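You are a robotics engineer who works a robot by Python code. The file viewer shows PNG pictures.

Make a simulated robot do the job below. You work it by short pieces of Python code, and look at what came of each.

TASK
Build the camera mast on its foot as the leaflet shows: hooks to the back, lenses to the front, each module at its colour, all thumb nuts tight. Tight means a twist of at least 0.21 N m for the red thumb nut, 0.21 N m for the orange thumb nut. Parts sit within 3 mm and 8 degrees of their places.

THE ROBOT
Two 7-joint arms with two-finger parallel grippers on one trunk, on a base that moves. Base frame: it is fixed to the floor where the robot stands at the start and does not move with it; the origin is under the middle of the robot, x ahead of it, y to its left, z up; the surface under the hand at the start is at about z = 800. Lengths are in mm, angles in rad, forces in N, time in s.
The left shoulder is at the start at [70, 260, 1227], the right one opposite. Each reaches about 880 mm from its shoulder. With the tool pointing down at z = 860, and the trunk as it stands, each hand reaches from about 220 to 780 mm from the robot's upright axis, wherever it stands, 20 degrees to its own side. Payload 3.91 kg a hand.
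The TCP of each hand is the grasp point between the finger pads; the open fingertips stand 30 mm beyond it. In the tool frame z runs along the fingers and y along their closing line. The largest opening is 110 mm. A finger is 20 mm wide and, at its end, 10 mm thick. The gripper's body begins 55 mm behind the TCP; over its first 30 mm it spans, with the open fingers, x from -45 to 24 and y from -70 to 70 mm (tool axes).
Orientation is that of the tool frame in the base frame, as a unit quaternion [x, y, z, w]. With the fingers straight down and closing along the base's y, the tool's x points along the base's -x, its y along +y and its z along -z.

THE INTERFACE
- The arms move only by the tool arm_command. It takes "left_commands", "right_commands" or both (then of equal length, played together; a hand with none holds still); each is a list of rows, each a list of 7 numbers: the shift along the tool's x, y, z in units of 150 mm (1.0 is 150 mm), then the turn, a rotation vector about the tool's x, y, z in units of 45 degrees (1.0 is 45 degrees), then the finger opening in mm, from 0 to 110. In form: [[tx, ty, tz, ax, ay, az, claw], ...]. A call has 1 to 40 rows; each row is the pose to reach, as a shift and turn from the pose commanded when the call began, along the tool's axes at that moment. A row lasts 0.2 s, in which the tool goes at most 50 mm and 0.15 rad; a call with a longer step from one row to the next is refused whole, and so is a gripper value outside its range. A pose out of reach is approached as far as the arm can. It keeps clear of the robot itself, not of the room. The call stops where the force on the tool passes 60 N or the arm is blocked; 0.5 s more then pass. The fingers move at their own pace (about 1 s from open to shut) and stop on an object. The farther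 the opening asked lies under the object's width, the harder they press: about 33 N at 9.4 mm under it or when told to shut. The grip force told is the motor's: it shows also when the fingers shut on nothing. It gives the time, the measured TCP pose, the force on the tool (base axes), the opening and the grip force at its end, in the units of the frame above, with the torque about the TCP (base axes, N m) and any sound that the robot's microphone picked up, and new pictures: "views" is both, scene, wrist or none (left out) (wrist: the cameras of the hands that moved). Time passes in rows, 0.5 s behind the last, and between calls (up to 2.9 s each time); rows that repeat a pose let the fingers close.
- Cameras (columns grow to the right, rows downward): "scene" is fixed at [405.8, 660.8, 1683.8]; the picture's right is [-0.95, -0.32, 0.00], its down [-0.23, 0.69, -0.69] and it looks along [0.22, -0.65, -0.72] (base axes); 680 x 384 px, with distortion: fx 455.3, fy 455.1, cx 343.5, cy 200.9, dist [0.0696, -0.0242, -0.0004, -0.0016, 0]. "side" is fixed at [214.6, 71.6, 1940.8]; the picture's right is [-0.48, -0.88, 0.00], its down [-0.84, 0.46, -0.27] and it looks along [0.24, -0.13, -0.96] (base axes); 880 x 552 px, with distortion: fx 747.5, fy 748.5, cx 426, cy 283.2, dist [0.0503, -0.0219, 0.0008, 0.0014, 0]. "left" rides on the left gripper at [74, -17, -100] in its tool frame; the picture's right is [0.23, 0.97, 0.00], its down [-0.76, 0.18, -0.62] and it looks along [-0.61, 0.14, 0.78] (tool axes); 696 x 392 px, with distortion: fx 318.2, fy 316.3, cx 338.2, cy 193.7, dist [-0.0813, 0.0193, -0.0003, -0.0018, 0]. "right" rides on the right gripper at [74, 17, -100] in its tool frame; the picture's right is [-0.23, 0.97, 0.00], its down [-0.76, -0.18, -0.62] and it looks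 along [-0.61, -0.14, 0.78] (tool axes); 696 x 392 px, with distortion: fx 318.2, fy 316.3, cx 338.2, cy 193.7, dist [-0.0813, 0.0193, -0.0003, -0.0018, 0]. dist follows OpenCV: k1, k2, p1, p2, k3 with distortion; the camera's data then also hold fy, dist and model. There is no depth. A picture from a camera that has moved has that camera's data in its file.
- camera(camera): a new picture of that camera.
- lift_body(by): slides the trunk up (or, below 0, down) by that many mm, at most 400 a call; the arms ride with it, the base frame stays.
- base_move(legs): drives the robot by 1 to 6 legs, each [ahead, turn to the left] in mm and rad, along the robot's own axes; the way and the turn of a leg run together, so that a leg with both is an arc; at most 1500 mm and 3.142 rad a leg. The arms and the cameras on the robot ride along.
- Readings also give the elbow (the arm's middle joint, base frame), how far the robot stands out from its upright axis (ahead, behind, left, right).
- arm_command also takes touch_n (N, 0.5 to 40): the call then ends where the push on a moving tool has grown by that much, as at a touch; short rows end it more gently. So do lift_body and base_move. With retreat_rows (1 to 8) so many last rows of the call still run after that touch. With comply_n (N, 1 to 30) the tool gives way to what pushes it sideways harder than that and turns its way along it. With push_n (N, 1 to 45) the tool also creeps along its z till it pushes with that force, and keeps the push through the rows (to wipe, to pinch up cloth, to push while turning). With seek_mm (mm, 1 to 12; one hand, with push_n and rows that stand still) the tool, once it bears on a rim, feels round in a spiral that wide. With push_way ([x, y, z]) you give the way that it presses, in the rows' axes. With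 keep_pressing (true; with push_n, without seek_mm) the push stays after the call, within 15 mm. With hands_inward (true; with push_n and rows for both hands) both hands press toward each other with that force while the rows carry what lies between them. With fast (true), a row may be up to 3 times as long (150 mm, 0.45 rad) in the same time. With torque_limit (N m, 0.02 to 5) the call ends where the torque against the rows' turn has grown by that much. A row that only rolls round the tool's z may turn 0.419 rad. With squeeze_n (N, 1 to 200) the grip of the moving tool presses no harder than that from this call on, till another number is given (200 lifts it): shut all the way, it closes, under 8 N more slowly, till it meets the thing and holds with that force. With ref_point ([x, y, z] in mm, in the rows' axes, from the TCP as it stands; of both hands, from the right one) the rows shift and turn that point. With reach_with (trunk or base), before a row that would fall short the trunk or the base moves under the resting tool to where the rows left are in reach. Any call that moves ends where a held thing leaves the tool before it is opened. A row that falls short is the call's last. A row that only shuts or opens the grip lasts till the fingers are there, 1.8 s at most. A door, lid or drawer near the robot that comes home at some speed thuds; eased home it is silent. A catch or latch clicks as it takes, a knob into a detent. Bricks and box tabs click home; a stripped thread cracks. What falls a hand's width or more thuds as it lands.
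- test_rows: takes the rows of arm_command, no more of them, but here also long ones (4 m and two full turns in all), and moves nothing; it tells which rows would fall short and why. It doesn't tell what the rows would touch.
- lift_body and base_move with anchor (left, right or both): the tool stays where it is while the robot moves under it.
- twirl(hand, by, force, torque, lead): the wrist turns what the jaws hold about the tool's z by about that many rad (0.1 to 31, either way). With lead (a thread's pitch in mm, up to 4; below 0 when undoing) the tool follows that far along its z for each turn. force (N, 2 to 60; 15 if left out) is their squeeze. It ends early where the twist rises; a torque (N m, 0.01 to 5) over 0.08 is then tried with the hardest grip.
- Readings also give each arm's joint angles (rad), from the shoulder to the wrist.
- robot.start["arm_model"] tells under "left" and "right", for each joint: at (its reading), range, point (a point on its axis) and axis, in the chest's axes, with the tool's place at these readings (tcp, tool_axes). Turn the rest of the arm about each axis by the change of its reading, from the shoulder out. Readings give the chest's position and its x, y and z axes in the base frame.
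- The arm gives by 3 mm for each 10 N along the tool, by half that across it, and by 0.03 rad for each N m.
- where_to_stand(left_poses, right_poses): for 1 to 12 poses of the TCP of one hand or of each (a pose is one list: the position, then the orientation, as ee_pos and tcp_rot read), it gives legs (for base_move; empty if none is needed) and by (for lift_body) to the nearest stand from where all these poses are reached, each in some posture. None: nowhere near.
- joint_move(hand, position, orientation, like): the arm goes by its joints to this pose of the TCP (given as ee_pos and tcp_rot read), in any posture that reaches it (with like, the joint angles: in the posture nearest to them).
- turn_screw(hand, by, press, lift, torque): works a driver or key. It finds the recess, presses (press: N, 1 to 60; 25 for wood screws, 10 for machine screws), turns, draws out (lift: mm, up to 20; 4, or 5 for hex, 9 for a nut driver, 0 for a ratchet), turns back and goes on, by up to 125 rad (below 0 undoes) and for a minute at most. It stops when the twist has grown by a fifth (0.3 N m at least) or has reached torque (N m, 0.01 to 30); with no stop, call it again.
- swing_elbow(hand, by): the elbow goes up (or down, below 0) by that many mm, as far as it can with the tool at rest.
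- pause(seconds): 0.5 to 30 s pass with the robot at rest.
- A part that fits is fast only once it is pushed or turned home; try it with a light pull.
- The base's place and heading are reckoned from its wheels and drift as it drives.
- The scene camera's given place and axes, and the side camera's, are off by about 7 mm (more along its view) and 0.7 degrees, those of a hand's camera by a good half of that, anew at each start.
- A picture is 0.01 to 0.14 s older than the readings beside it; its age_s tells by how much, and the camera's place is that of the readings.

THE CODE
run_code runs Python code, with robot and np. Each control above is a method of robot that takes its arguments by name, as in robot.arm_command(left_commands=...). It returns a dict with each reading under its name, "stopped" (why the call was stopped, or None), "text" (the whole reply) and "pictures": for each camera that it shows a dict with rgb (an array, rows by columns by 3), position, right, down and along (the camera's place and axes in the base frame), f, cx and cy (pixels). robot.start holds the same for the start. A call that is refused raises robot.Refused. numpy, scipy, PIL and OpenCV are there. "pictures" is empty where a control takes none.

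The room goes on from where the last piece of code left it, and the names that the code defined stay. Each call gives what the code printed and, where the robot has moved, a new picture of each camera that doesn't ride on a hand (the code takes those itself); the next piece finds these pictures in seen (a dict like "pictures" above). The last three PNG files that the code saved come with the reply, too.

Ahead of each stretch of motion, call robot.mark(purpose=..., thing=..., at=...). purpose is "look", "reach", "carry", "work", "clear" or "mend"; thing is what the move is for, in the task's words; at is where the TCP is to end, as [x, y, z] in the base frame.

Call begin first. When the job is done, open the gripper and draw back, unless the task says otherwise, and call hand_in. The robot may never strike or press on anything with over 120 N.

Request:
begin()

```text
The code runs in /workdir/runs/start0.
t: 0.0
left_ee_pos: [311.5, 56.7, 1254.5]
left_tcp_rot: [0.0, 1.0, 0.0, 0.0]
left_contact_force: [0.2, -0.6, -0.7]
left_torque: [-0.01, 0.04, -0.01]
left_finger_gap: 109.9
left_finger_force: 0.1
left_joint angles: [2.339, 0.204, -1.321, 2.126, -1.431, 0.84, -2.627]
left_elbow: [334.8, 305.6, 1493.4]
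right_ee_pos: [422.6, -279.4, 1284.3]
right_tcp_rot: [0.0, 1.0, 0.003, 0.002]
right_contact_force: [-0.2, -0.2, 0.6]
right_torque: [-0.02, 0.05, -0.03]
right_finger_gap: 110.2
right_finger_force: 0.0
right_joint angles: [-0.466, 2.56, 1.037, 1.909, -1.459, 0.876, 2.697]
right_elbow: [232.7, -447.4, 1515.7]
trunk travel left (down, up): [-737.0, 203.0]
robot x, y, heading: [-1.5, -1.5, 0.007]
stands out: [475.0, 284.0, 380.0, 523.0]
chest position: [0.4, 0.6, 1226.6]
chest axes: [[1.0, 0.0, -0.0001], [0.0, 1.0, 0.0001], [0.0001, -0.0001, 1.0]]
at 0 s; pictures: scene, side
```

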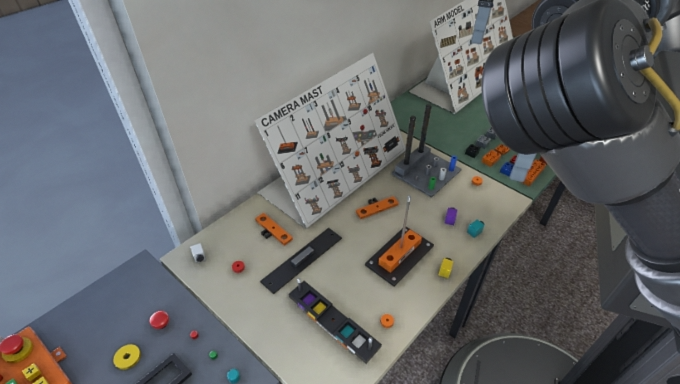

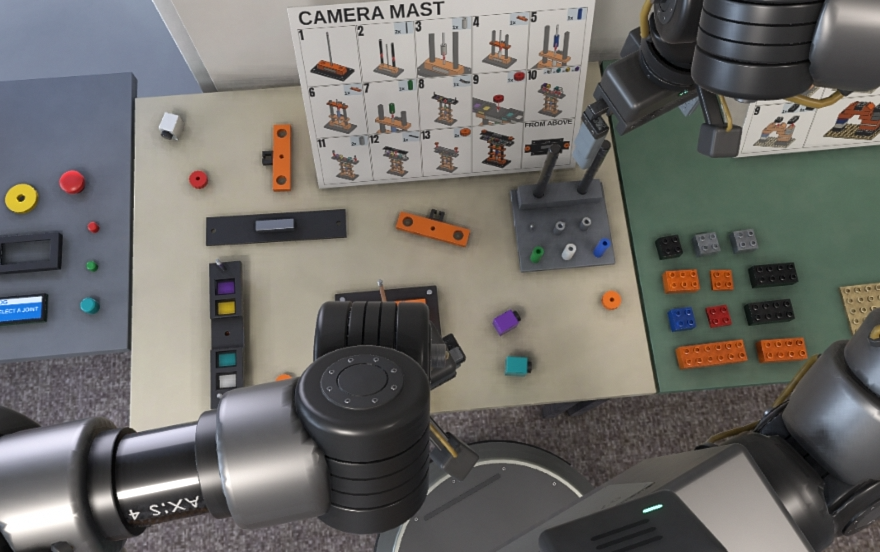

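```python
from PIL import Image
import cv2, json
print(robot.start.keys())
print(robot.start['arm_model'])
P={}
for c in ['scene','side','left','right']:
    r=robot.camera(camera=c)
    P[c]=r['pictures'][c]
    print(c,{k:v for k,v in P[c].items() if k!='rgb'})
    Image.fromarray(P[c]['rgb']).save(f'{c}0.png')
import os; print(os.getcwd())
```

```text
dict_keys(['stopped', 'text', 't', 'left_ee_pos', 'left_tcp_rot', 'left_contact_force', 'left_torque', 'left_finger_gap', 'left_finger_force', 'left_joint angles', 'left_elbow', 'right_ee_pos', 'right_tcp_rot', 'right_contact_force', 'right_torque', 'right_finger_gap', 'right_finger_force', 'right_joint angles', 'right_elbow', 'trunk travel left (down, up)', 'robot x, y, heading', 'stands out', 'chest position', 'chest axes', 'pictures', 'arm_model'])
{'left': {'at': [2.33944, 0.20385, -1.32121, 2.12651, -1.43117, 0.83898, -2.62637], 'range': [[-1.15192, 2.96706], [-0.40143, 2.56563], [-2.56563, 2.56563], [0.03491, 2.51327], [-1.46608, 1.46608], [-2.00713, 2.00713], [-3.00197, 3.00197]], 'point': [[69.8, 187.9, 0.1], [69.8, 260.3, 0.1], [149.7, 283.3, 77.4], [335.2, 307.5, 267.4], [261.0, 85.4, 269.1], [311.2, 57.0, 217.3], [311.2, 57.0, 162.3]], 'axis': [[0.0, -1.0, 0.0001], [-0.6953, 0.0001, 0.7187], [-0.7038, -0.2026, -0.6809], [0.7097, -0.2419, -0.6617], [-0.5817, 0.3286, -0.7441], [0.4923, 0.8704, -0.0005], [0.0, 0.0005, 1.0]], 'slides': [False, False, False, False, False, False, False], 'tcp': [311.2, 56.9, 27.3], 'tool_axes': [[-1.0, -0.0006, 0.0], [-0.0006, 1.0, -0.0005], [0.0, -0.0005, -1.0]]}, 'right': {'at': [-0.46583, 2.56005, 1.03585, 1.90939, -1.45997, 0.87528, 2.69601], 'range': [[-1.15192, 2.96706], [-0.40143, 2.56563], [-2.56563, 2.56563], [0.03491, 2.51327], [-1.46608, 1.46608], [-2.00713, 2.00713], [-3.00197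, 3.00197]], 'point': [[69.8, -187.7, 0.1], [69.8, -260.0, 0.1], [112.4, -322.4, 84.9], [232.5, -445.6, 288.6], [367.6, -254.6, 297.3], [421.5, -280.0, 247.6], [421.7, -279.8, 192.6]], 'axis': [[0.0, -1.0, 0.0001], [-0.8935, 0.0, 0.449], [0.3752, -0.5493, 0.7467], [-0.643, 0.426, 0.6365], [0.5756, -0.2794, 0.7685], [0.431, 0.9024, 0.0052], [0.0033, 0.0042, -1.0]], 'slides': [False, False, False, False, False, False, False], 'tcp': [422.1, -279.2, 57.7], 'tool_axes': [[-1.0, -0.0001, -0.0033], [-0.0001, 1.0, 0.0042], [0.0033, 0.0042, -1.0]]}}
scene {'position': array([ 405.8,  660.8, 1683.8]), 'right': array([-0.9479, -0.3185,  0.    ]), 'down': array([-0.2307,  0.6866, -0.6895]), 'along': array([ 0.2196, -0.6536, -0.7243]), 'f': 455.3, 'cx': 343.5, 'cy': 200.9, 'fy': 455.1, 'dist': array([ 0.0696, -0.0242, -0.0004, -0.0016,  0.    ]), 'model': 'radial', 'age_s': 0.076}
side {'position': array([ 214.6,   71.6, 1940.8]), 'right': array([-0.4799, -0.8773,  0.    ]), 'down': array([-0.8446,  0.462 , -0.2706]), 'along': array([ 0.2374, -0.1298, -0.9627]), 'f': 747.5, 'cx': 426.0, 'cy': 283.2, 'fy': 748.5, 'dist': array([ 0.0503, -0.0219,  0.0008,  0.0014,  0.    ]), 'model': 'radial', 'age_s': 0.088}
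left {'position': array([ 237.5,   40.3, 1355.5]), 'right': array([-2.282e-01,  9.736e-01, -7.000e-04]), 'down': array([0.7619, 0.1789, 0.6225]), 'along': array([ 0.6062,  0.1415, -0.7826]), 'f': 318.2, 'cx': 338.2, 'cy': 193.7, 'fy': 316.3, 'dist': array([-0.0813,  0.0193, -0.0003, -0.0018,  0.    ]), 'model': 'radial', 'age_s': 0.034}
right {'position': array([ 348.9, -263. , 1384.6]), 'right': array([0.2278, 0.9737, 0.0054]), 'down': array([ 0.7596, -0.1812,  0.6245]), 'along': array([ 0.6091, -0.1382, -0.7809]), 'f': 318.2, 'cx': 338.2, 'cy': 193.7, 'fy': 316.3, 'dist': array([-0.0813,  0.0193, -0.0003, -0.0018,  0.    ]), 'model': 'radial', 'age_s': 0.016}
/workdir/runs/start0
at 0 s; pictures: side0.png, left0.png, right0.png
```

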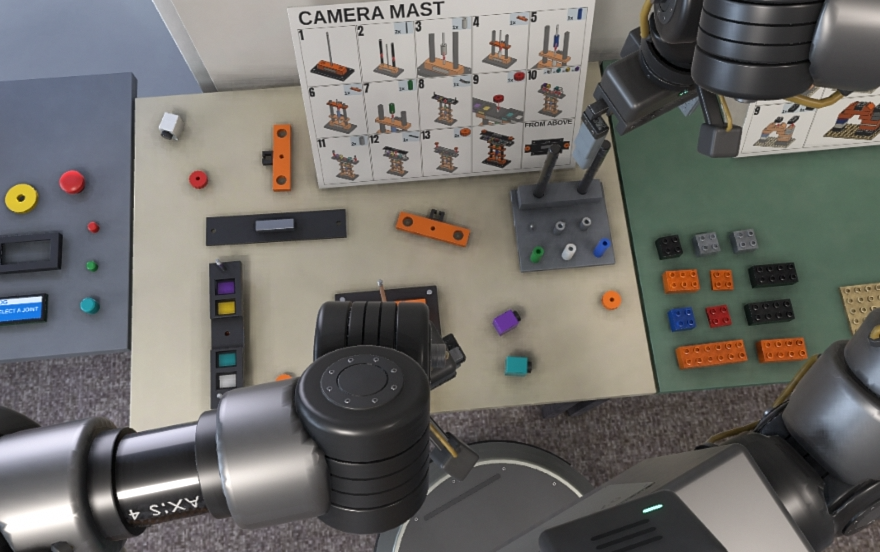

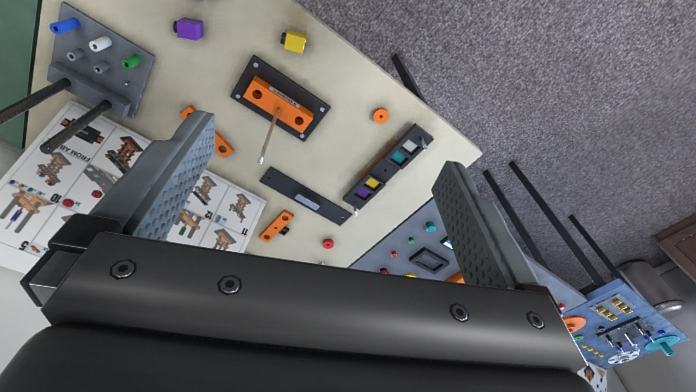

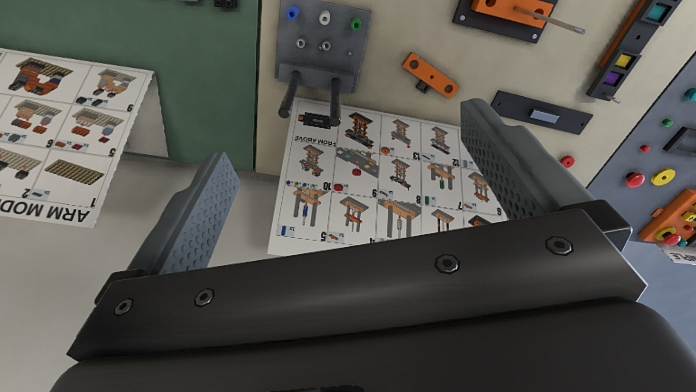

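```python
def crop(img,box,s,name,rot=0):
    im=Image.fromarray(img).crop(box)
    im=im.resize((int(im.width*s),int(im.height*s)),Image.LANCZOS)
    if rot: im=im.rotate(rot,expand=True)
    im.save(name)
crop(P['side']['rgb'],(280,0,610,200),4.5,'a.png')
crop(P['scene']['rgb'],(240,40,420,240),6,'b.png')
crop(P['right']['rgb'],(260,90,520,260),5,'c.png',180)
```

```text
at 0 s; pictures: a.png, b.png, c.png
```

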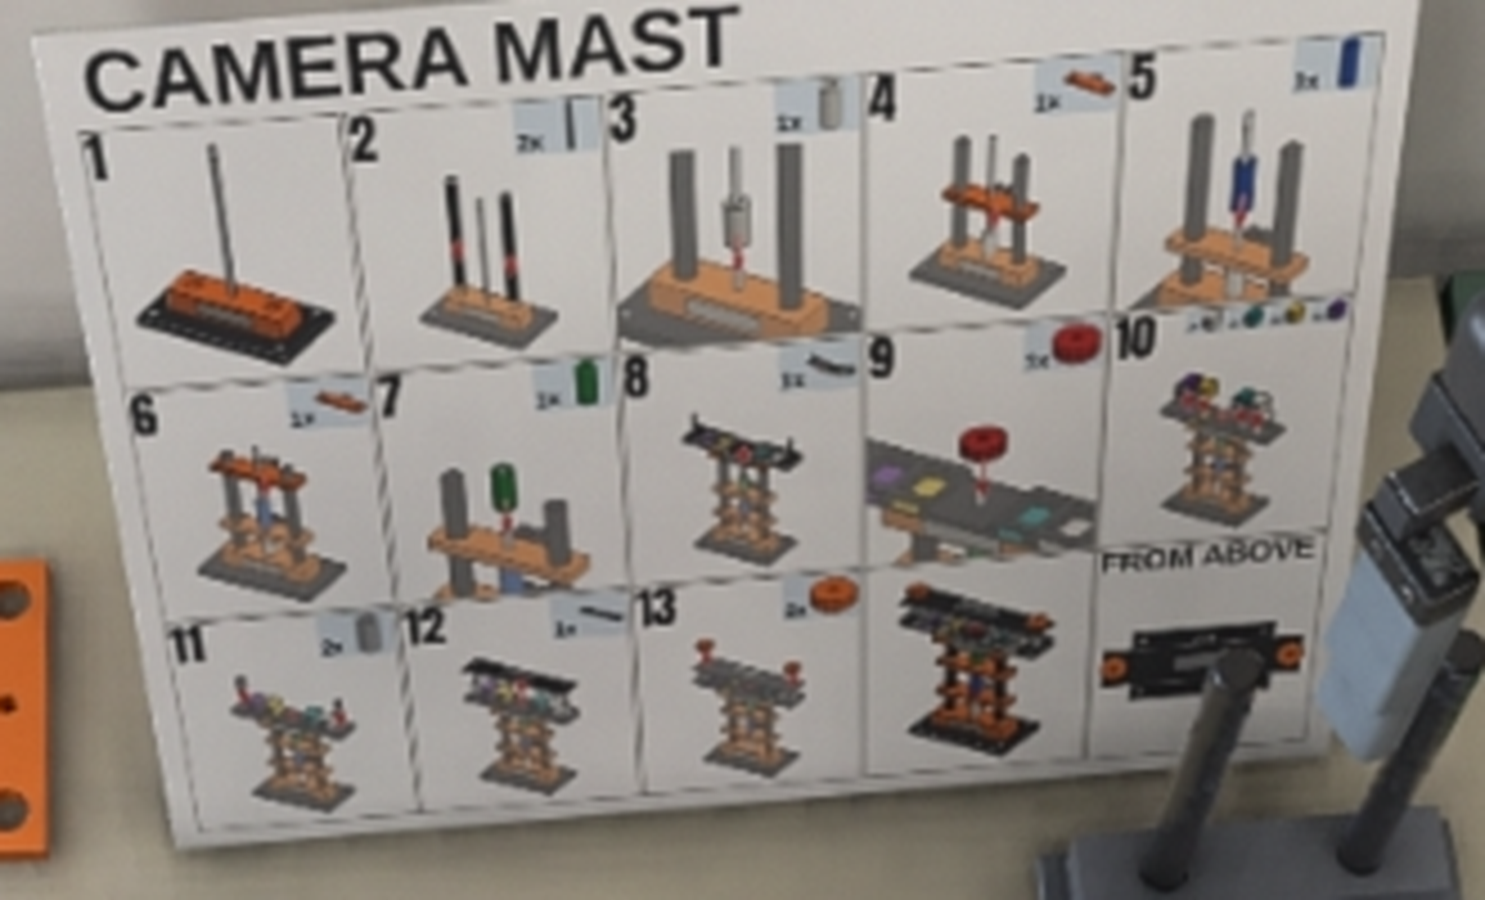

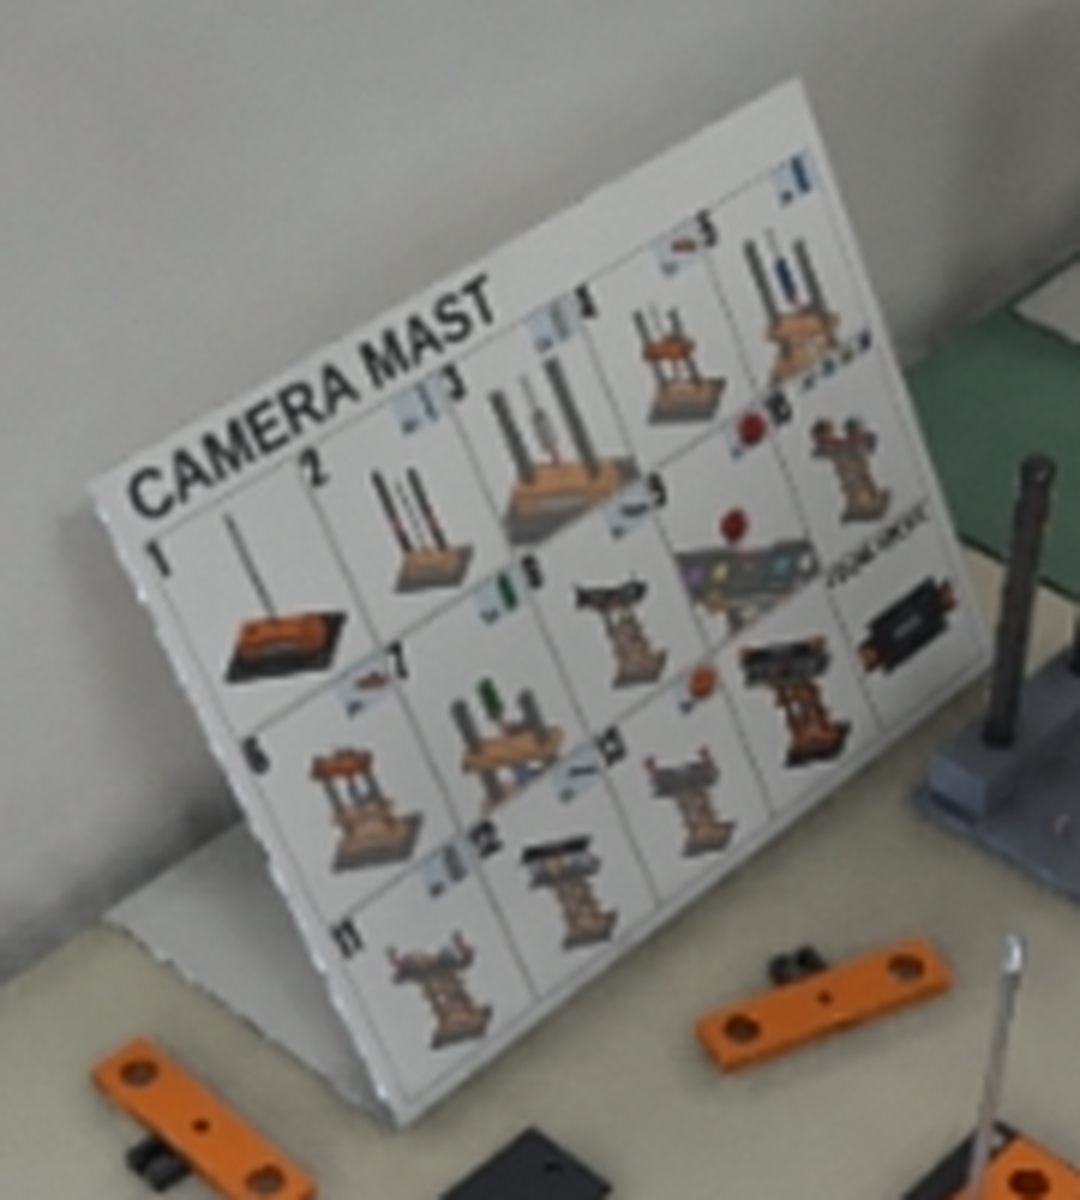

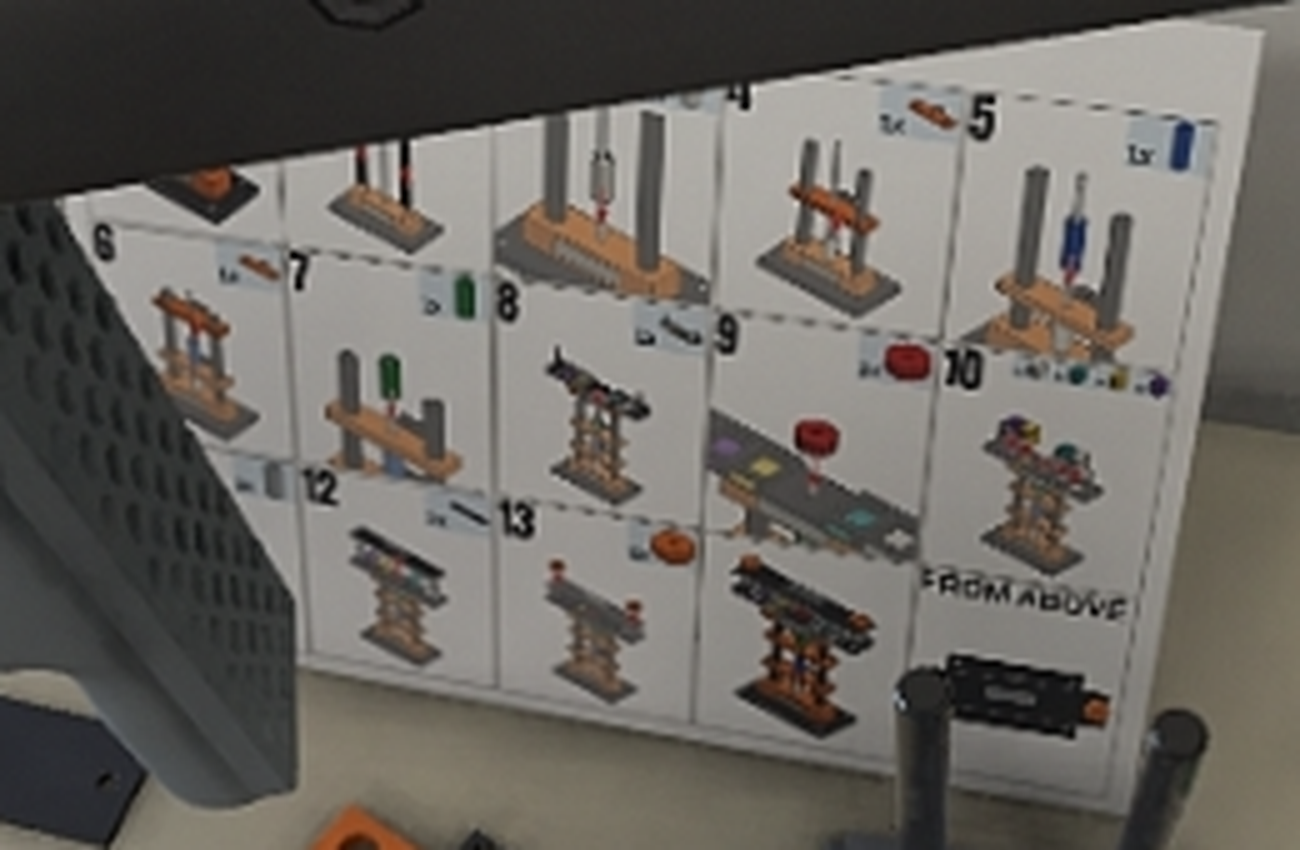

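```python
crop(P['side']['rgb'],(130,90,400,420),4,'a.png')
crop(P['side']['rgb'],(370,130,660,420),4,'b.png')
crop(P['scene']['rgb'],(170,90,520,384),4,'c.png')
```

```text
at 0 s; pictures: a.png, b.png, c.png
```

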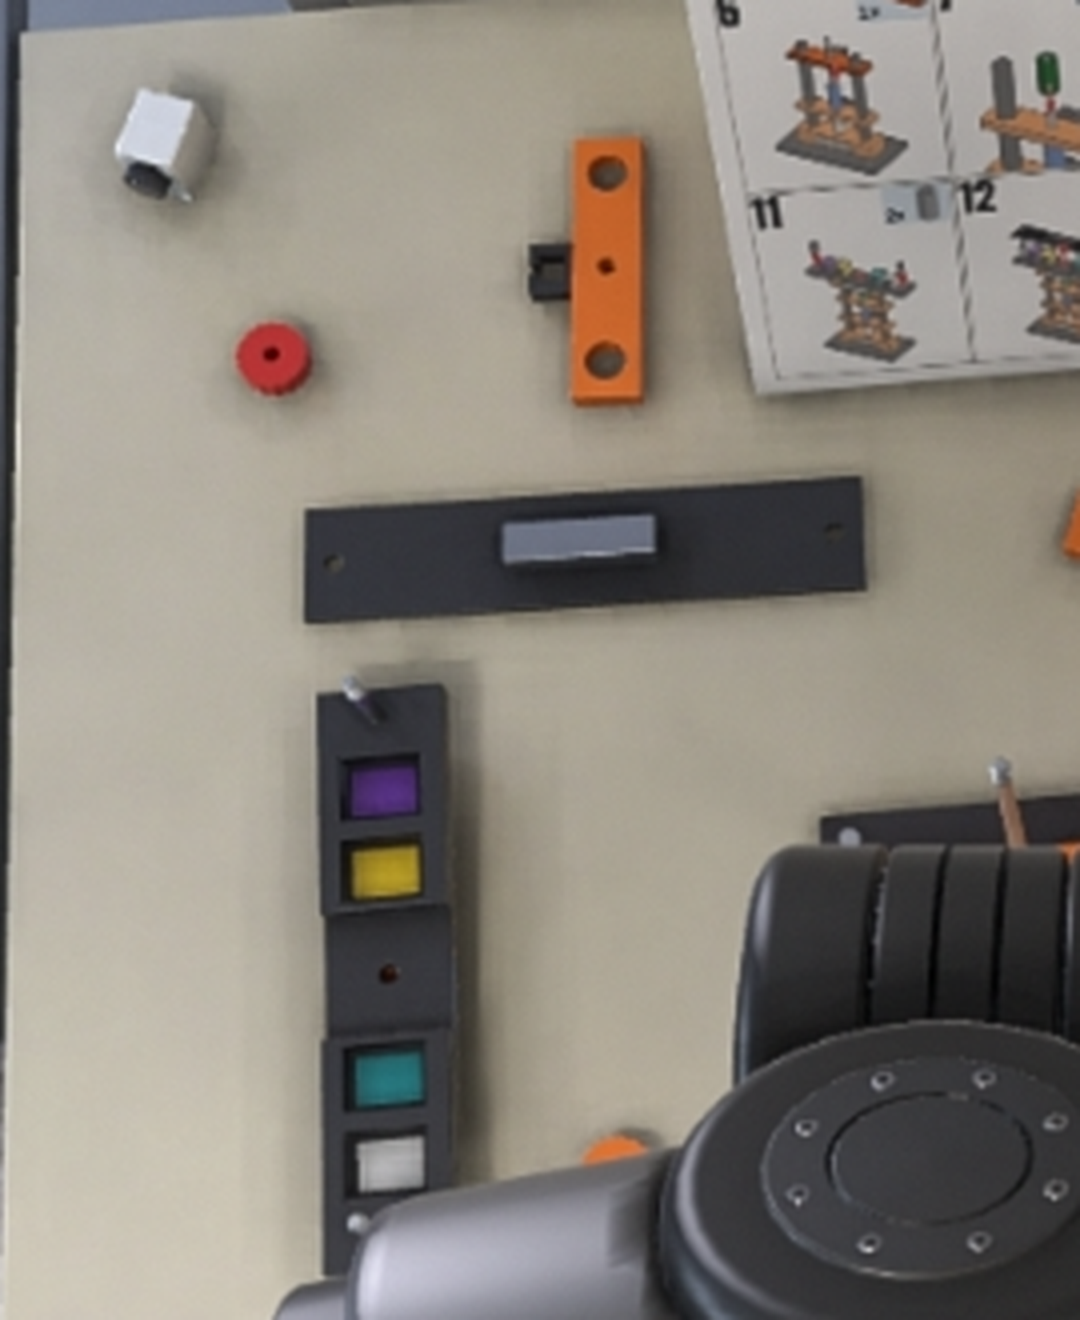

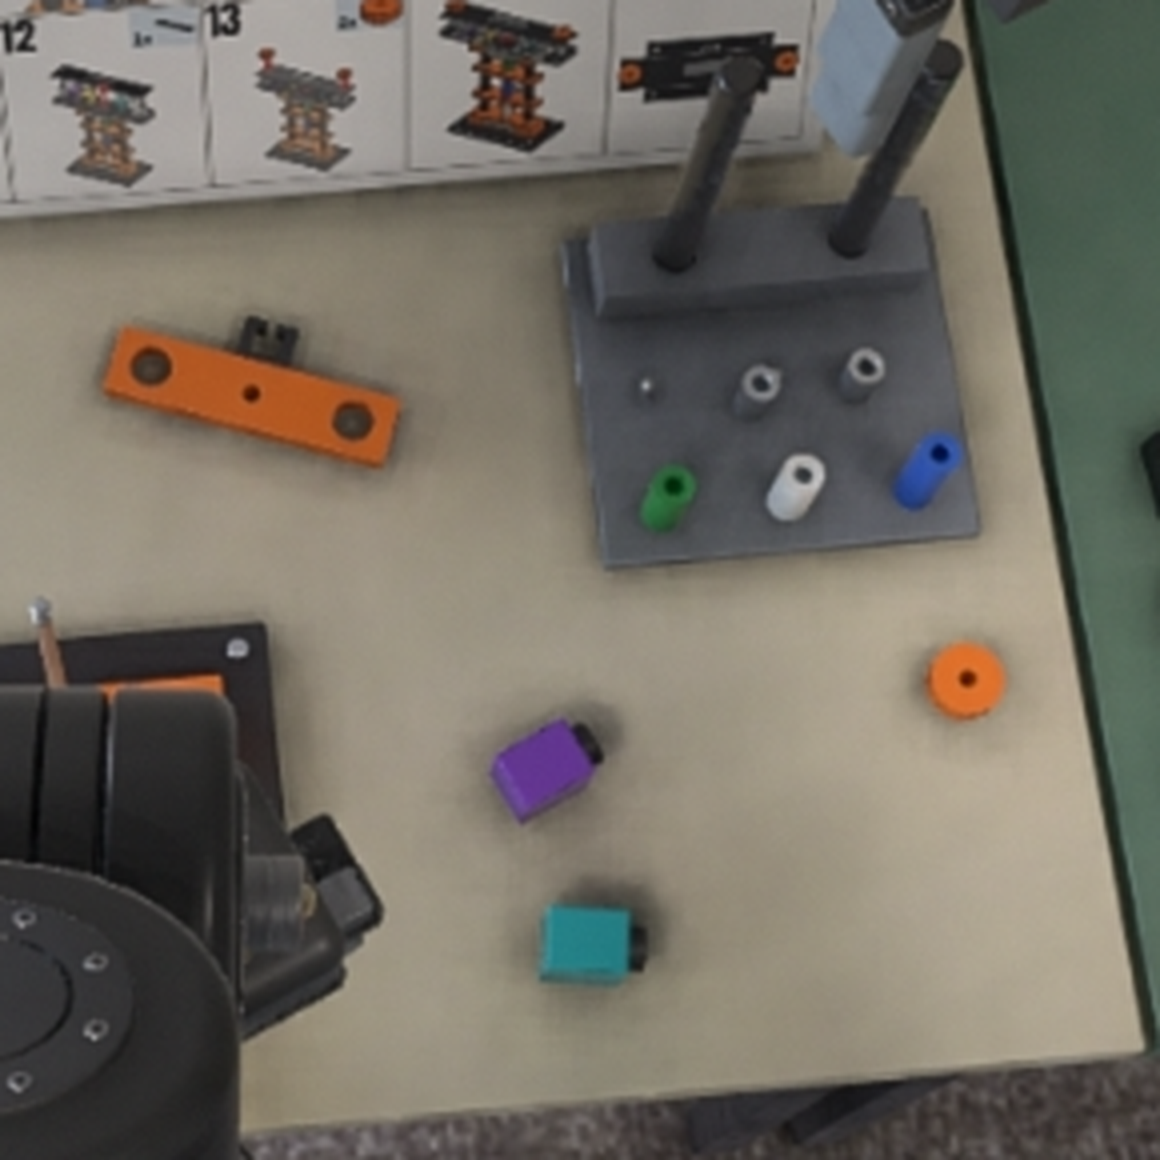

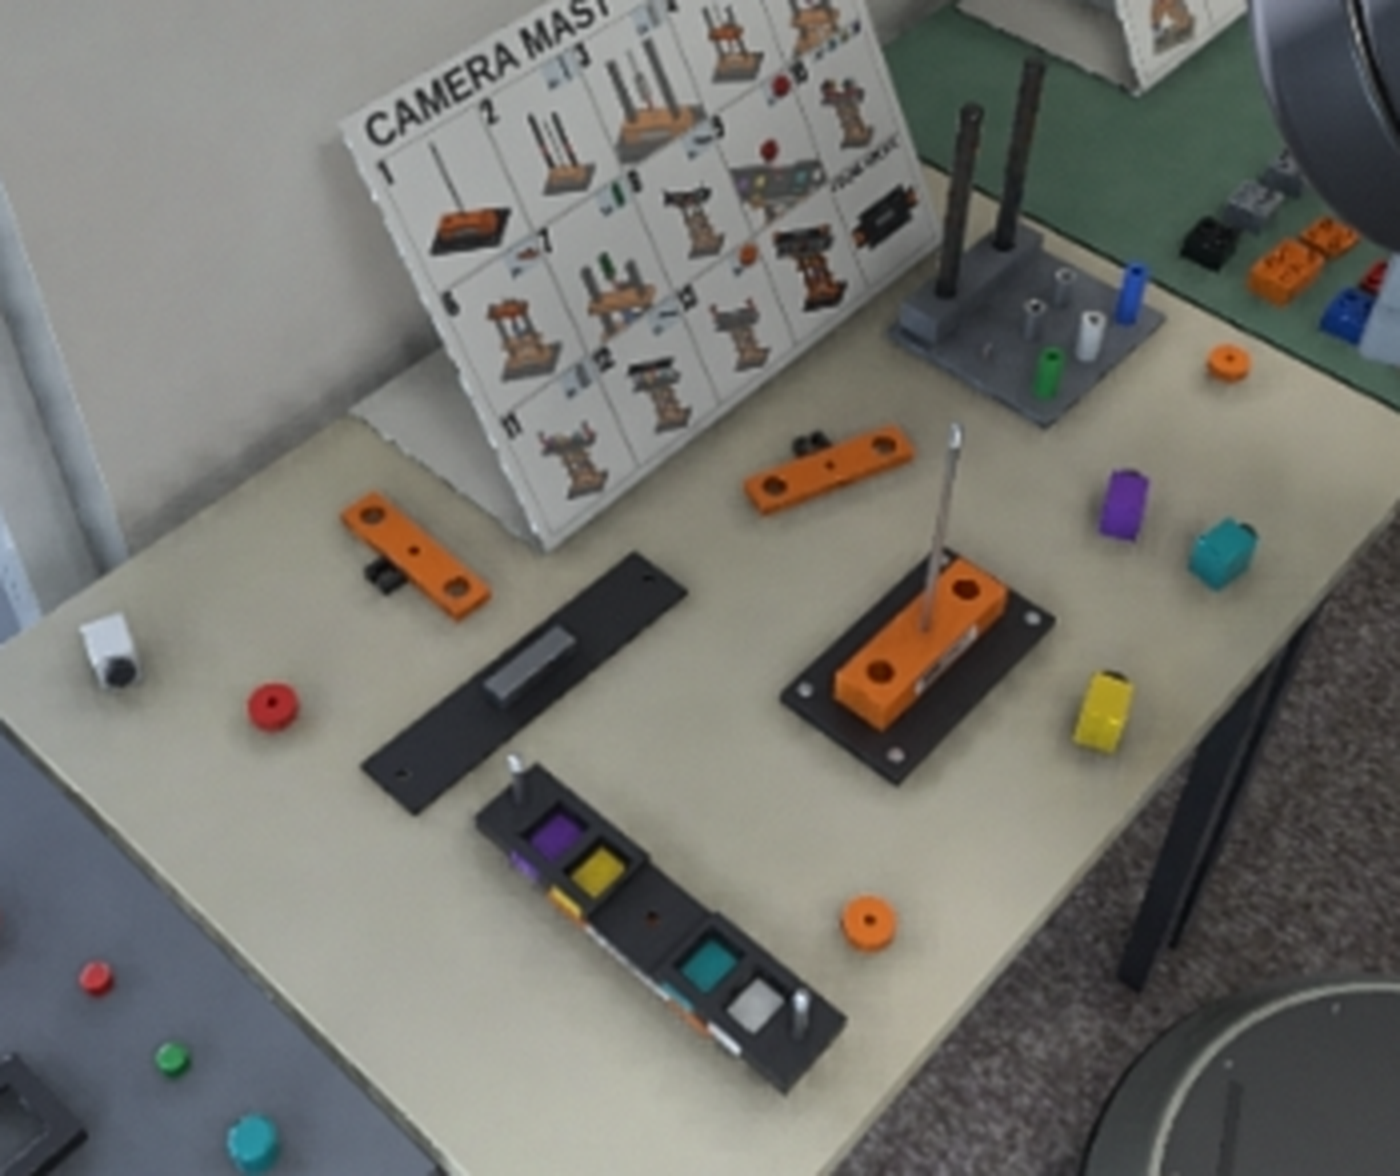

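```python
crop(P['left']['rgb'],(0,0,240,200),6,'a.png',180)
crop(P['left']['rgb'],(210,10,470,270),5,'b.png',180)
crop(P['right']['rgb'],(260,0,696,180),3.5,'c.png',180)
```

```text
at 0 s; pictures: a.png, b.png, c.png
```

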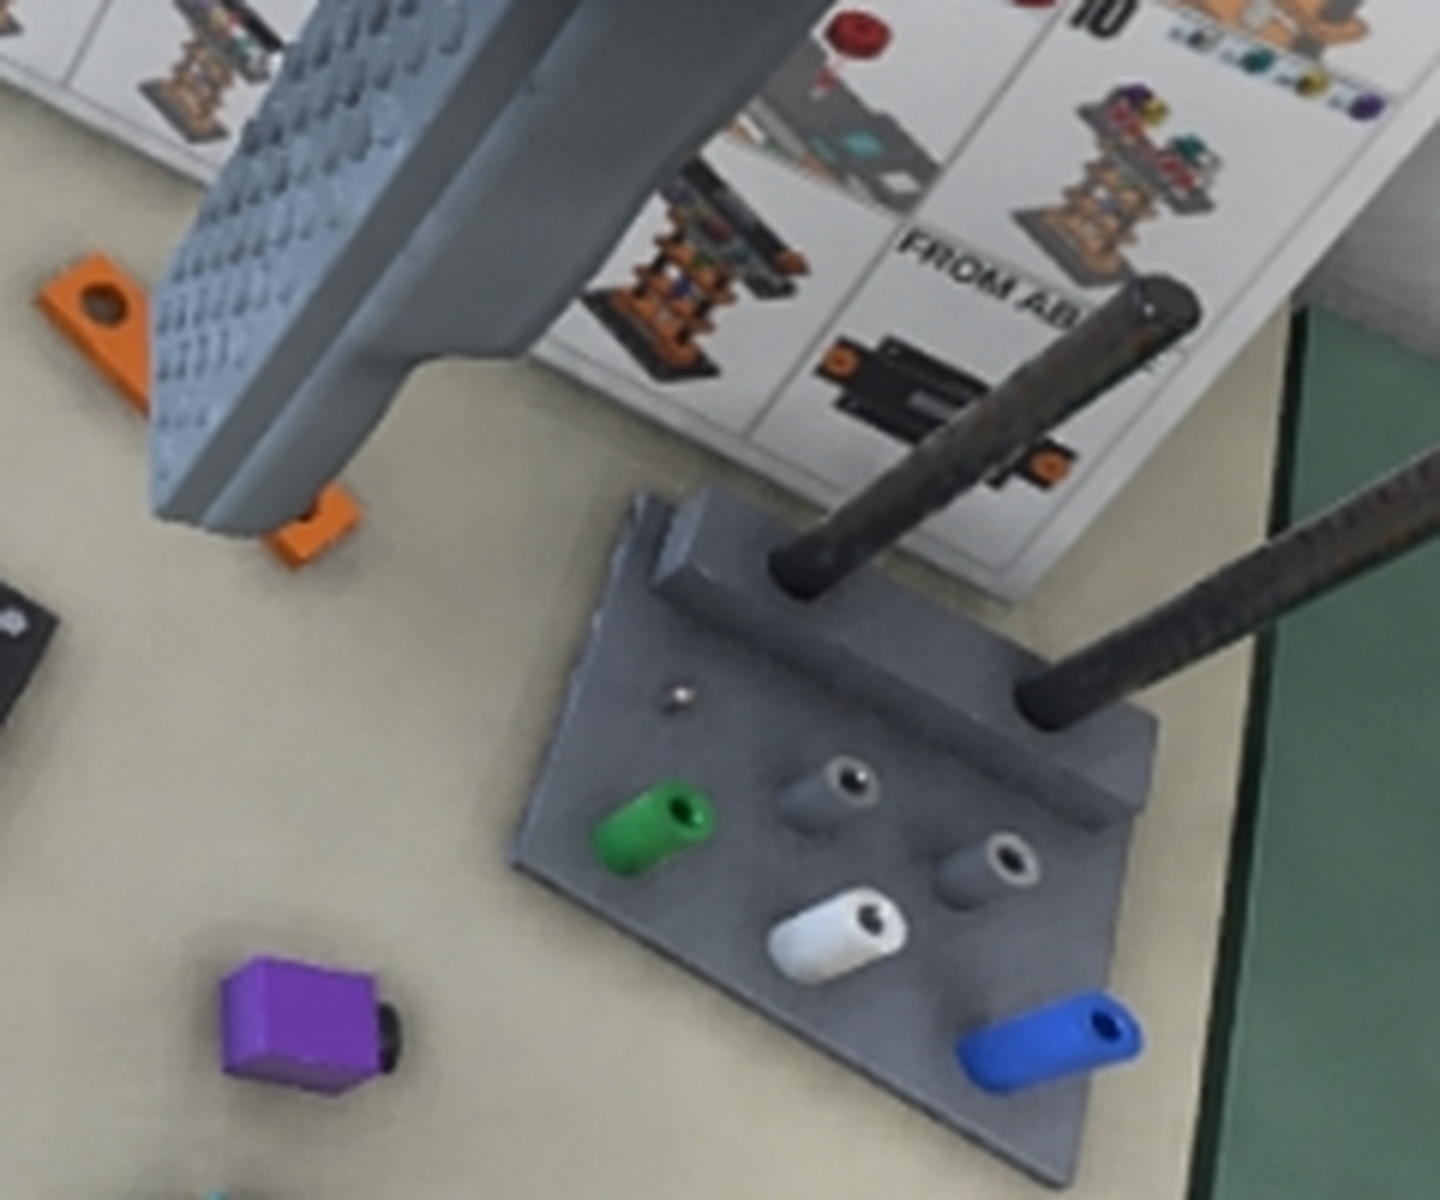

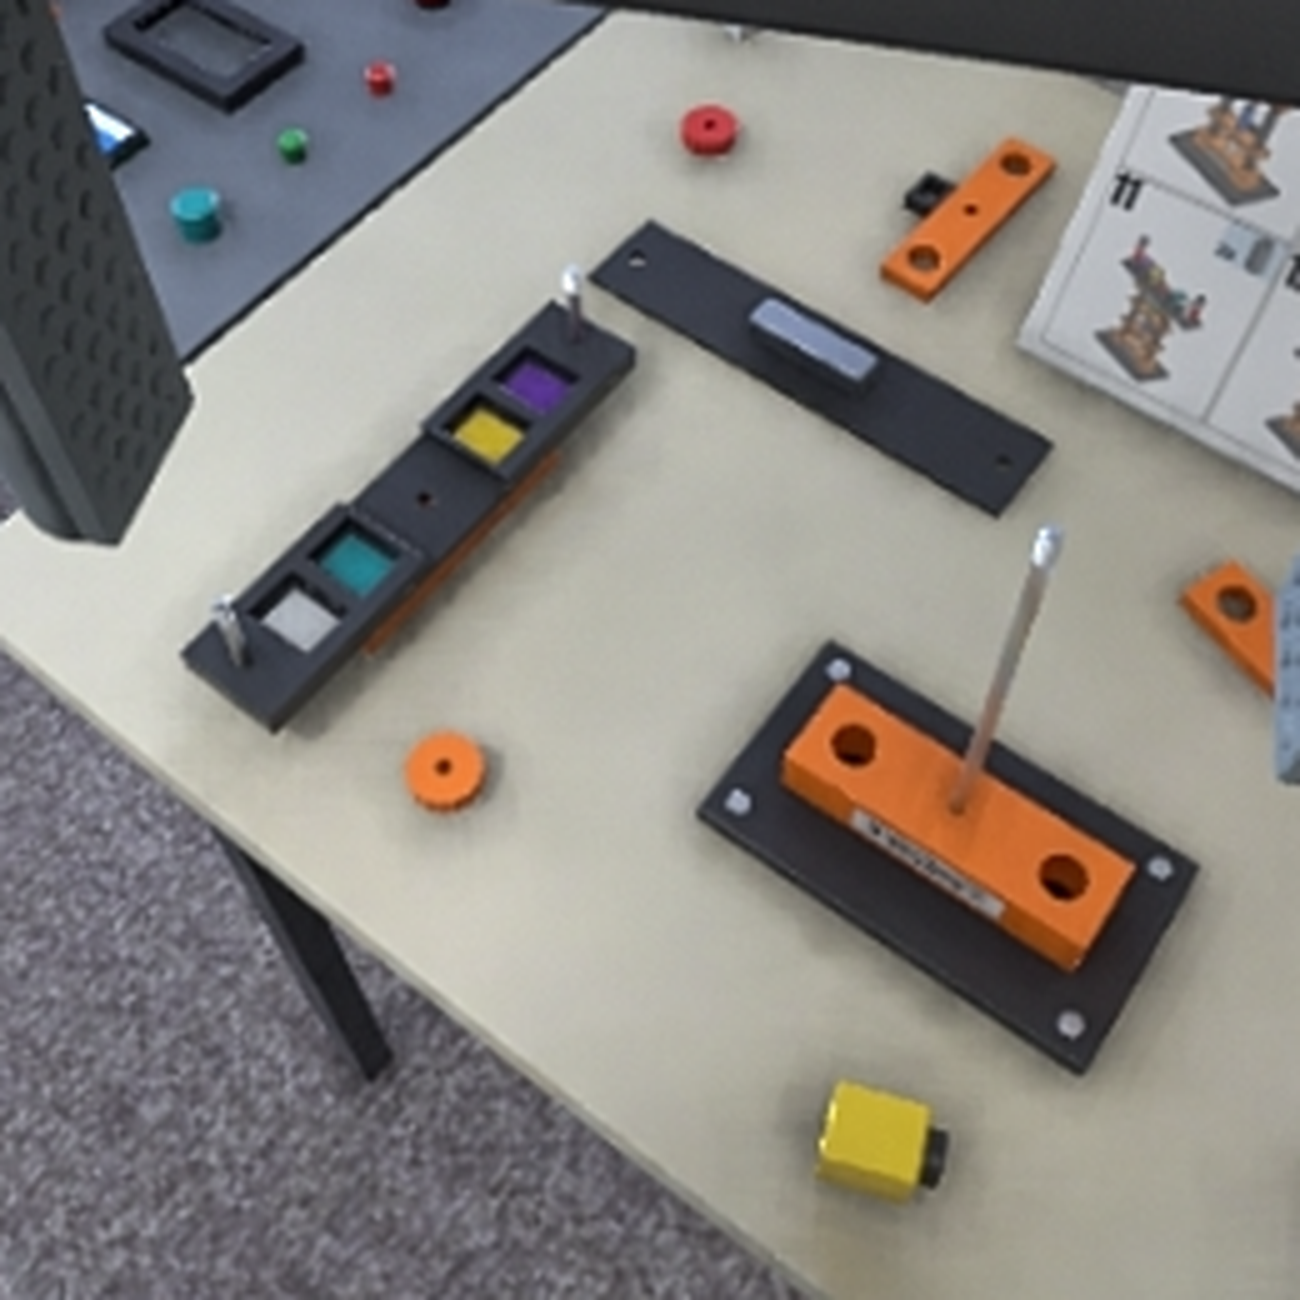

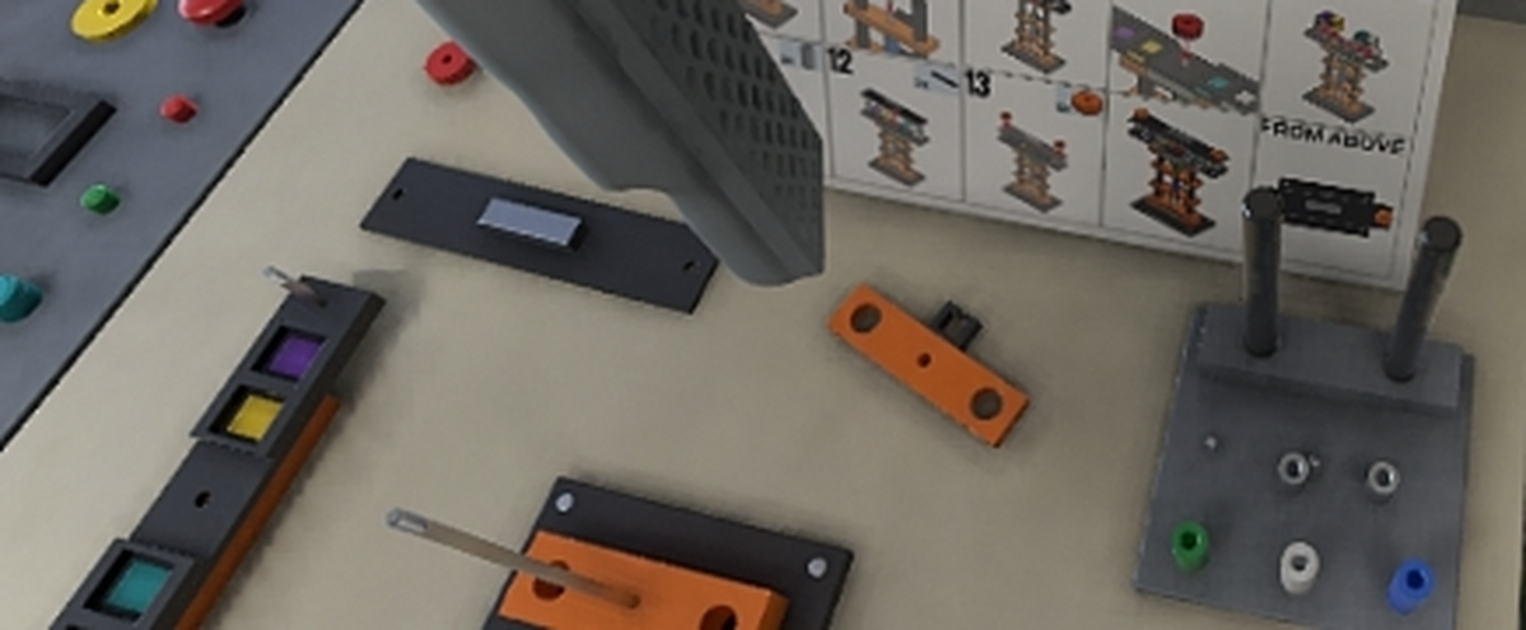

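```python
from scipy.spatial.transform import Rotation as Rot
from scipy.optimize import least_squares
np.set_printoptions(precision=2,suppress=True,linewidth=160)
def camR(c):
    M=np.array([c['right'],c['down'],c['along']],float)
    U,S,Vt=np.linalg.svd(M); return U@Vt   # rows: axes
def Kof(c): return np.array([[c['f'],0,c['cx']],[0,c['fy'],c['cy']],[0,0,1.]])
def proj(c,X):
    X=np.atleast_2d(np.array(X,float))
    p=(X-c['position'])@camR(c).T
    x=p[:,0]/p[:,2];y=p[:,1]/p[:,2]
    k1,k2,p1,p2,k3=c['dist'];r2=x*x+y*y
    d=1+k1*r2+k2*r2*r2+k3*r2**3
    xd=x*d+2*p1*x*y+p2*(r2+2*x*x); yd=y*d+p1*(r2+2*y*y)+2*p2*x*y
    return np.stack([c['f']*xd+c['cx'],c['fy']*yd+c['cy']],1)
def ray(c,uv):
    uv=np.array(uv,float).reshape(-1,1,2)
    n=cv2.undistortPointsIter(uv,Kof(c),np.array(c['dist'],float),None,None,(3,50,1e-10)).reshape(-1,2)
    d=np.c_[n,np.ones(len(n))]@camR(c)
    return d/np.linalg.norm(d,axis=1)[:,None]
def onz(c,uv,z):
    d=ray(c,uv); t=(z-c['position'][2])/d[:,2]
    return (c['position']+d*t[:,None]).squeeze()
def tri(obs):
    A=np.zeros((3,3));b=np.zeros(3)
    for c,uv in obs:
        d=ray(c,uv)[0];M=np.eye(3)-np.outer(d,d);A+=M;b+=M@c['position']
    X=np.linalg.solve(A,b)
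    return X,[np.round(proj(c,X)[0]-uv,1) for c,uv in obs]
# crop-coordinate converters (pixel centre convention)
def cv_(box,s,rot=False):
    w=(box[2]-box[0])*s;h=(box[3]-box[1])*s
    def f(x,y):
        if rot: x=w-x;y=h-y
        return (box[0]+x/s-0.5,box[1]+y/s-0.5)
    return f
sA=cv_((130,90,400,420),4);sB=cv_((370,130,660,420),4);sc=cv_((170,90,520,384),4)
lA=cv_((0,0,240,200),6,1);lB=cv_((210,10,470,270),5,1);rA=cv_((260,0,696,180),3.5,1)
O={
'rodtip':{'side':sA(1000,768),'scene':sc(956,430),'left':lB(1049,537),'right':rA(397,517)},
'rodbase':{'scene':sc(927,628),'left':lB(957,808),'right':rA(632,601)},
'sockL':{'scene':sc(880,671),'left':lB(853,745),'right':rA(551,581)},
'sockR':{'scene':sc(966,589),'left':lB(1063,876)},
'scrBL':{'side':sA(850,837),'scene':sc(805,690),'left':lB(839,668),'right':rA(565,502)},
'scrBR':{'side':sB(237,648),'left':lB(1159,867),'right':rA(817,567)},
'scrFL':{'scene':sc(896,755),'left':lB(738,801)},
'scrFR':{'scene':sc(1032,618),'left':lB(1071,1023)},
'red':{'side':sA(271,354),'scene':sc(272,702),'left':lB(709,124),'right':rA(447,59)},
'or1':{'scene':sc(869,919),'left':lB(443,767)},
'or2':{'side':sB(967,679),'scene':sc(1230,358)},
'c1a':{'side':sA(607,172),'scene':sc(372,514),'left':lB(1015,162)},
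'c1m':{'side':sA(606,266),'scene':sc(414,550),'left':lB(970,209)},
'c1b':{'side':sA(604,359),'scene':sc(456,586),'left':lB(924,258)},
'c2a':{'side':sB(151,366),'scene':sc(773,485),'left':lB(1237,603),'right':rA(865,318)},
'c2m':{'side':sB(251,393),'scene':sc(829,465),'right':rA(924,360)},
'c2b':{'side':sB(352,420),'scene':sc(884,445),'right':rA(986,403)},
'covL':{'side':sA(334,562),'scene':sc(402,773),'left':lB(637,260),'right':rA(398,193)},
'covR':{'side':sA(833,531),'scene':sc(649,577),'left':lB(1003,461),'right':rA(688,266)},
'barM':{'side':sA(388,973),'scene':sc(652,916),'left':lB(424,497),'right':rA(202,499)},
'studP':{'side':sA(351,686),'scene':sc(515,761),'left':lB(571,273),'right':rA(269,272)},
'studW':{'side':sA(356,1222),'scene':sc(801,996),'left':lB(224,602)},
'green':{'side':sB(674,485),'scene':sc(1052,355),'left':lA(682,808),'right':rA(1190,540)},
'white':{'side':sB(804,473),'scene':sc(1093,318),'left':lA(872,917),'right':rA(1299,562)},
'blue':{'side':sB(940,452),'scene':sc(1135,270),'left':lA(1105,1024),'right':rA(1415,579)},
'grey1':{'side':sB(760,383),'scene':sc(1036,305),'left':lA(852,780),'right':rA(1294,468)},
'grey2':{'side':sB(865,367),'scene':sc(1065,274),'left':lA(1011,859),'right':rA(1383,477)},
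'peg':{'side':sB(646,385),'left':lA(681,694),'right':rA(1211,442)},
'pole1':{'side':sB(740,74),'scene':sc(972,111),'left':lA(1166,307),'right':rA(1262,204)},
'pole2':{'side':sB(942,60),'scene':sc(1034,64),'right':rA(1441,234)},
}
for k,o in O.items():
    X,res=tri([(P[c],uv) for c,uv in o.items()]); print(k,X,dict(zip(o,res)))
```

```text
rodtip [ 481.1    -5.28 1003.86] {'side': array([ 0.2, -3.7]), 'scene': array([2.9, 1.1]), 'left': array([2.6, 0.2]), 'right': array([-1.3,  2.4])}
rodbase [481.44  -8.04 834.55] {'scene': array([2.5, 0.8]), 'left': array([1.1, 1.7]), 'right': array([-1.8,  2.9])}
sockL [498.48  30.67 833.07] {'scene': array([3.1, 1.3]), 'left': array([0.9, 1.9]), 'right': array([-2. ,  3.5])}
sockR [470.6  -52.07 822.56] {'scene': array([0.9, 1.1]), 'left': array([-1.1,  1.6])}
scrBL [538.71  42.25 809.81] {'side': array([ 1. , -3.6]), 'scene': array([3.1, 1.8]), 'left': array([1.9, 1. ]), 'right': array([-0.7,  1.9])}
scrBR [479.66 -81.54 815.41] {'side': array([ 1.9, -1.9]), 'left': array([ 1.8, -0.4]), 'right': array([ 0.7, -0.3])}
scrFL [482.42  64.04 802.42] {'scene': array([1.2, 1.3]), 'left': array([-1.3,  1.8])}
scrFR [428.96 -63.37 797.72] {'scene': array([1., 1.]), 'left': array([-1.1,  1.7])}
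red [828.14 154.42 814.46] {'side': array([ 2.9, -2.7]), 'scene': array([2. , 2.9]), 'left': array([1.2, 1.9]), 'right': array([-0.3,  0.9])}
or1 [469.12 172.62 807.93] {'scene': array([1.8, 1.8]), 'left': array([-1.7,  2.3])}
or2 [ 340.19 -324.33  807.28] {'side': array([-1.5, -4.7]), 'scene': array([2.5, 1.3])}
c1a [840.31   0.45 809.8 ] {'side': array([ 1.8, -3. ]), 'scene': array([1.7, 2.2]), 'left': array([0.9, 1.6])}
c1m [802.61  19.03 809.3 ] {'side': array([ 1.9, -3.2]), 'scene': array([1.7, 2.2]), 'left': array([1. , 1.6])}
c1b [766.04  37.11 808.66] {'side': array([ 2.3, -3.3]), 'scene': array([1.8, 2.4]), 'left': array([1.1, 1.8])}
c2a [ 603.81 -108.35  808.36] {'side': array([ 0.9, -3.3]), 'scene': array([2.8, 1.7]), 'left': array([1.9, 1. ]), 'right': array([-0.4,  1.8])}
c2m [ 574.91 -136.55  807.76] {'side': array([-0.2, -3. ]), 'scene': array([2.5, 1.9]), 'right': array([0.4, 2. ])}
c2b [ 545.55 -166.42  807.37] {'side': array([-0.3, -2.9]), 'scene': array([2.5, 1.7]), 'right': array([0.4, 1.9])}
covL [739.08 169.97 805.3 ] {'side': array([ 2.7, -3. ]), 'scene': array([2.6, 3.2]), 'left': array([1.2, 2.6]), 'right': array([-0.7,  0.7])}
covR [655.26 -10.08 806.84] {'side': array([ 1.6, -3. ]), 'scene': array([2.5, 2. ]), 'left': array([1.7, 1.3]), 'right': array([-0.4,  1.5])}
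barM [570.9  218.3  824.68] {'side': array([ 2.5, -4.2]), 'scene': array([3.4, 3.2]), 'left': array([1.7, 1.7]), 'right': array([-0.8,  1.9])}
studP [662.21 179.6  871.13] {'side': array([ 2. , -3.7]), 'scene': array([2.5, 2.4]), 'left': array([1.8, 1.4]), 'right': array([-0.7,  1. ])}
studW [482.08 258.5  869.85] {'side': array([ 2.6, -6.3]), 'scene': array([3.1, 3.3]), 'left': array([2. , 1.5])}
green [ 453.83 -256.61  839.54] {'side': array([-0.2, -3.6]), 'scene': array([3.1, 0.7]), 'left': array([2.9, 0. ]), 'right': array([-0.2,  2.7])}
white [ 434.01 -302.24  839.95] {'side': array([-0.6, -3.4]), 'scene': array([3.3, 0.4]), 'left': array([3.4, 0.1]), 'right': array([-0.4,  2.9])}
blue [ 414.35 -348.31  850.97] {'side': array([-0.8, -3.5]), 'scene': array([3.5, 0.3]), 'left': array([3.9, 0.2]), 'right': array([-0.3,  3.1])}
grey1 [ 474.77 -310.04  832.67] {'side': array([ 0.1, -3.3]), 'scene': array([2.9, 0.7]), 'left': array([2.9, 0.2]), 'right': array([0.1, 2.4])}
grey2 [ 461.25 -349.66  832.21] {'side': array([-0.1, -3.5]), 'scene': array([3.1, 0.6]), 'left': array([3.3, 0.4]), 'right': array([-0. ,  2.4])}
peg [ 493.29 -272.41  826.31] {'side': array([ 1.3, -1.3]), 'left': array([ 0.9, -0.4]), 'right': array([ 0.9, -0.2])}
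pole1 [ 539.85 -310.72  982.01] {'side': array([-0.3, -2. ]), 'scene': array([2. , 0.3]), 'left': array([ 3.1, -0.3]), 'right': array([-0.5,  2.1])}
pole2 [ 512.56 -375.95  977.93] {'side': array([-1.3, -2.2]), 'scene': array([1.9, 1.2]), 'right': array([-0.3,  1.8])}
at 0 s; pictures: none, as the robot has not moved
```

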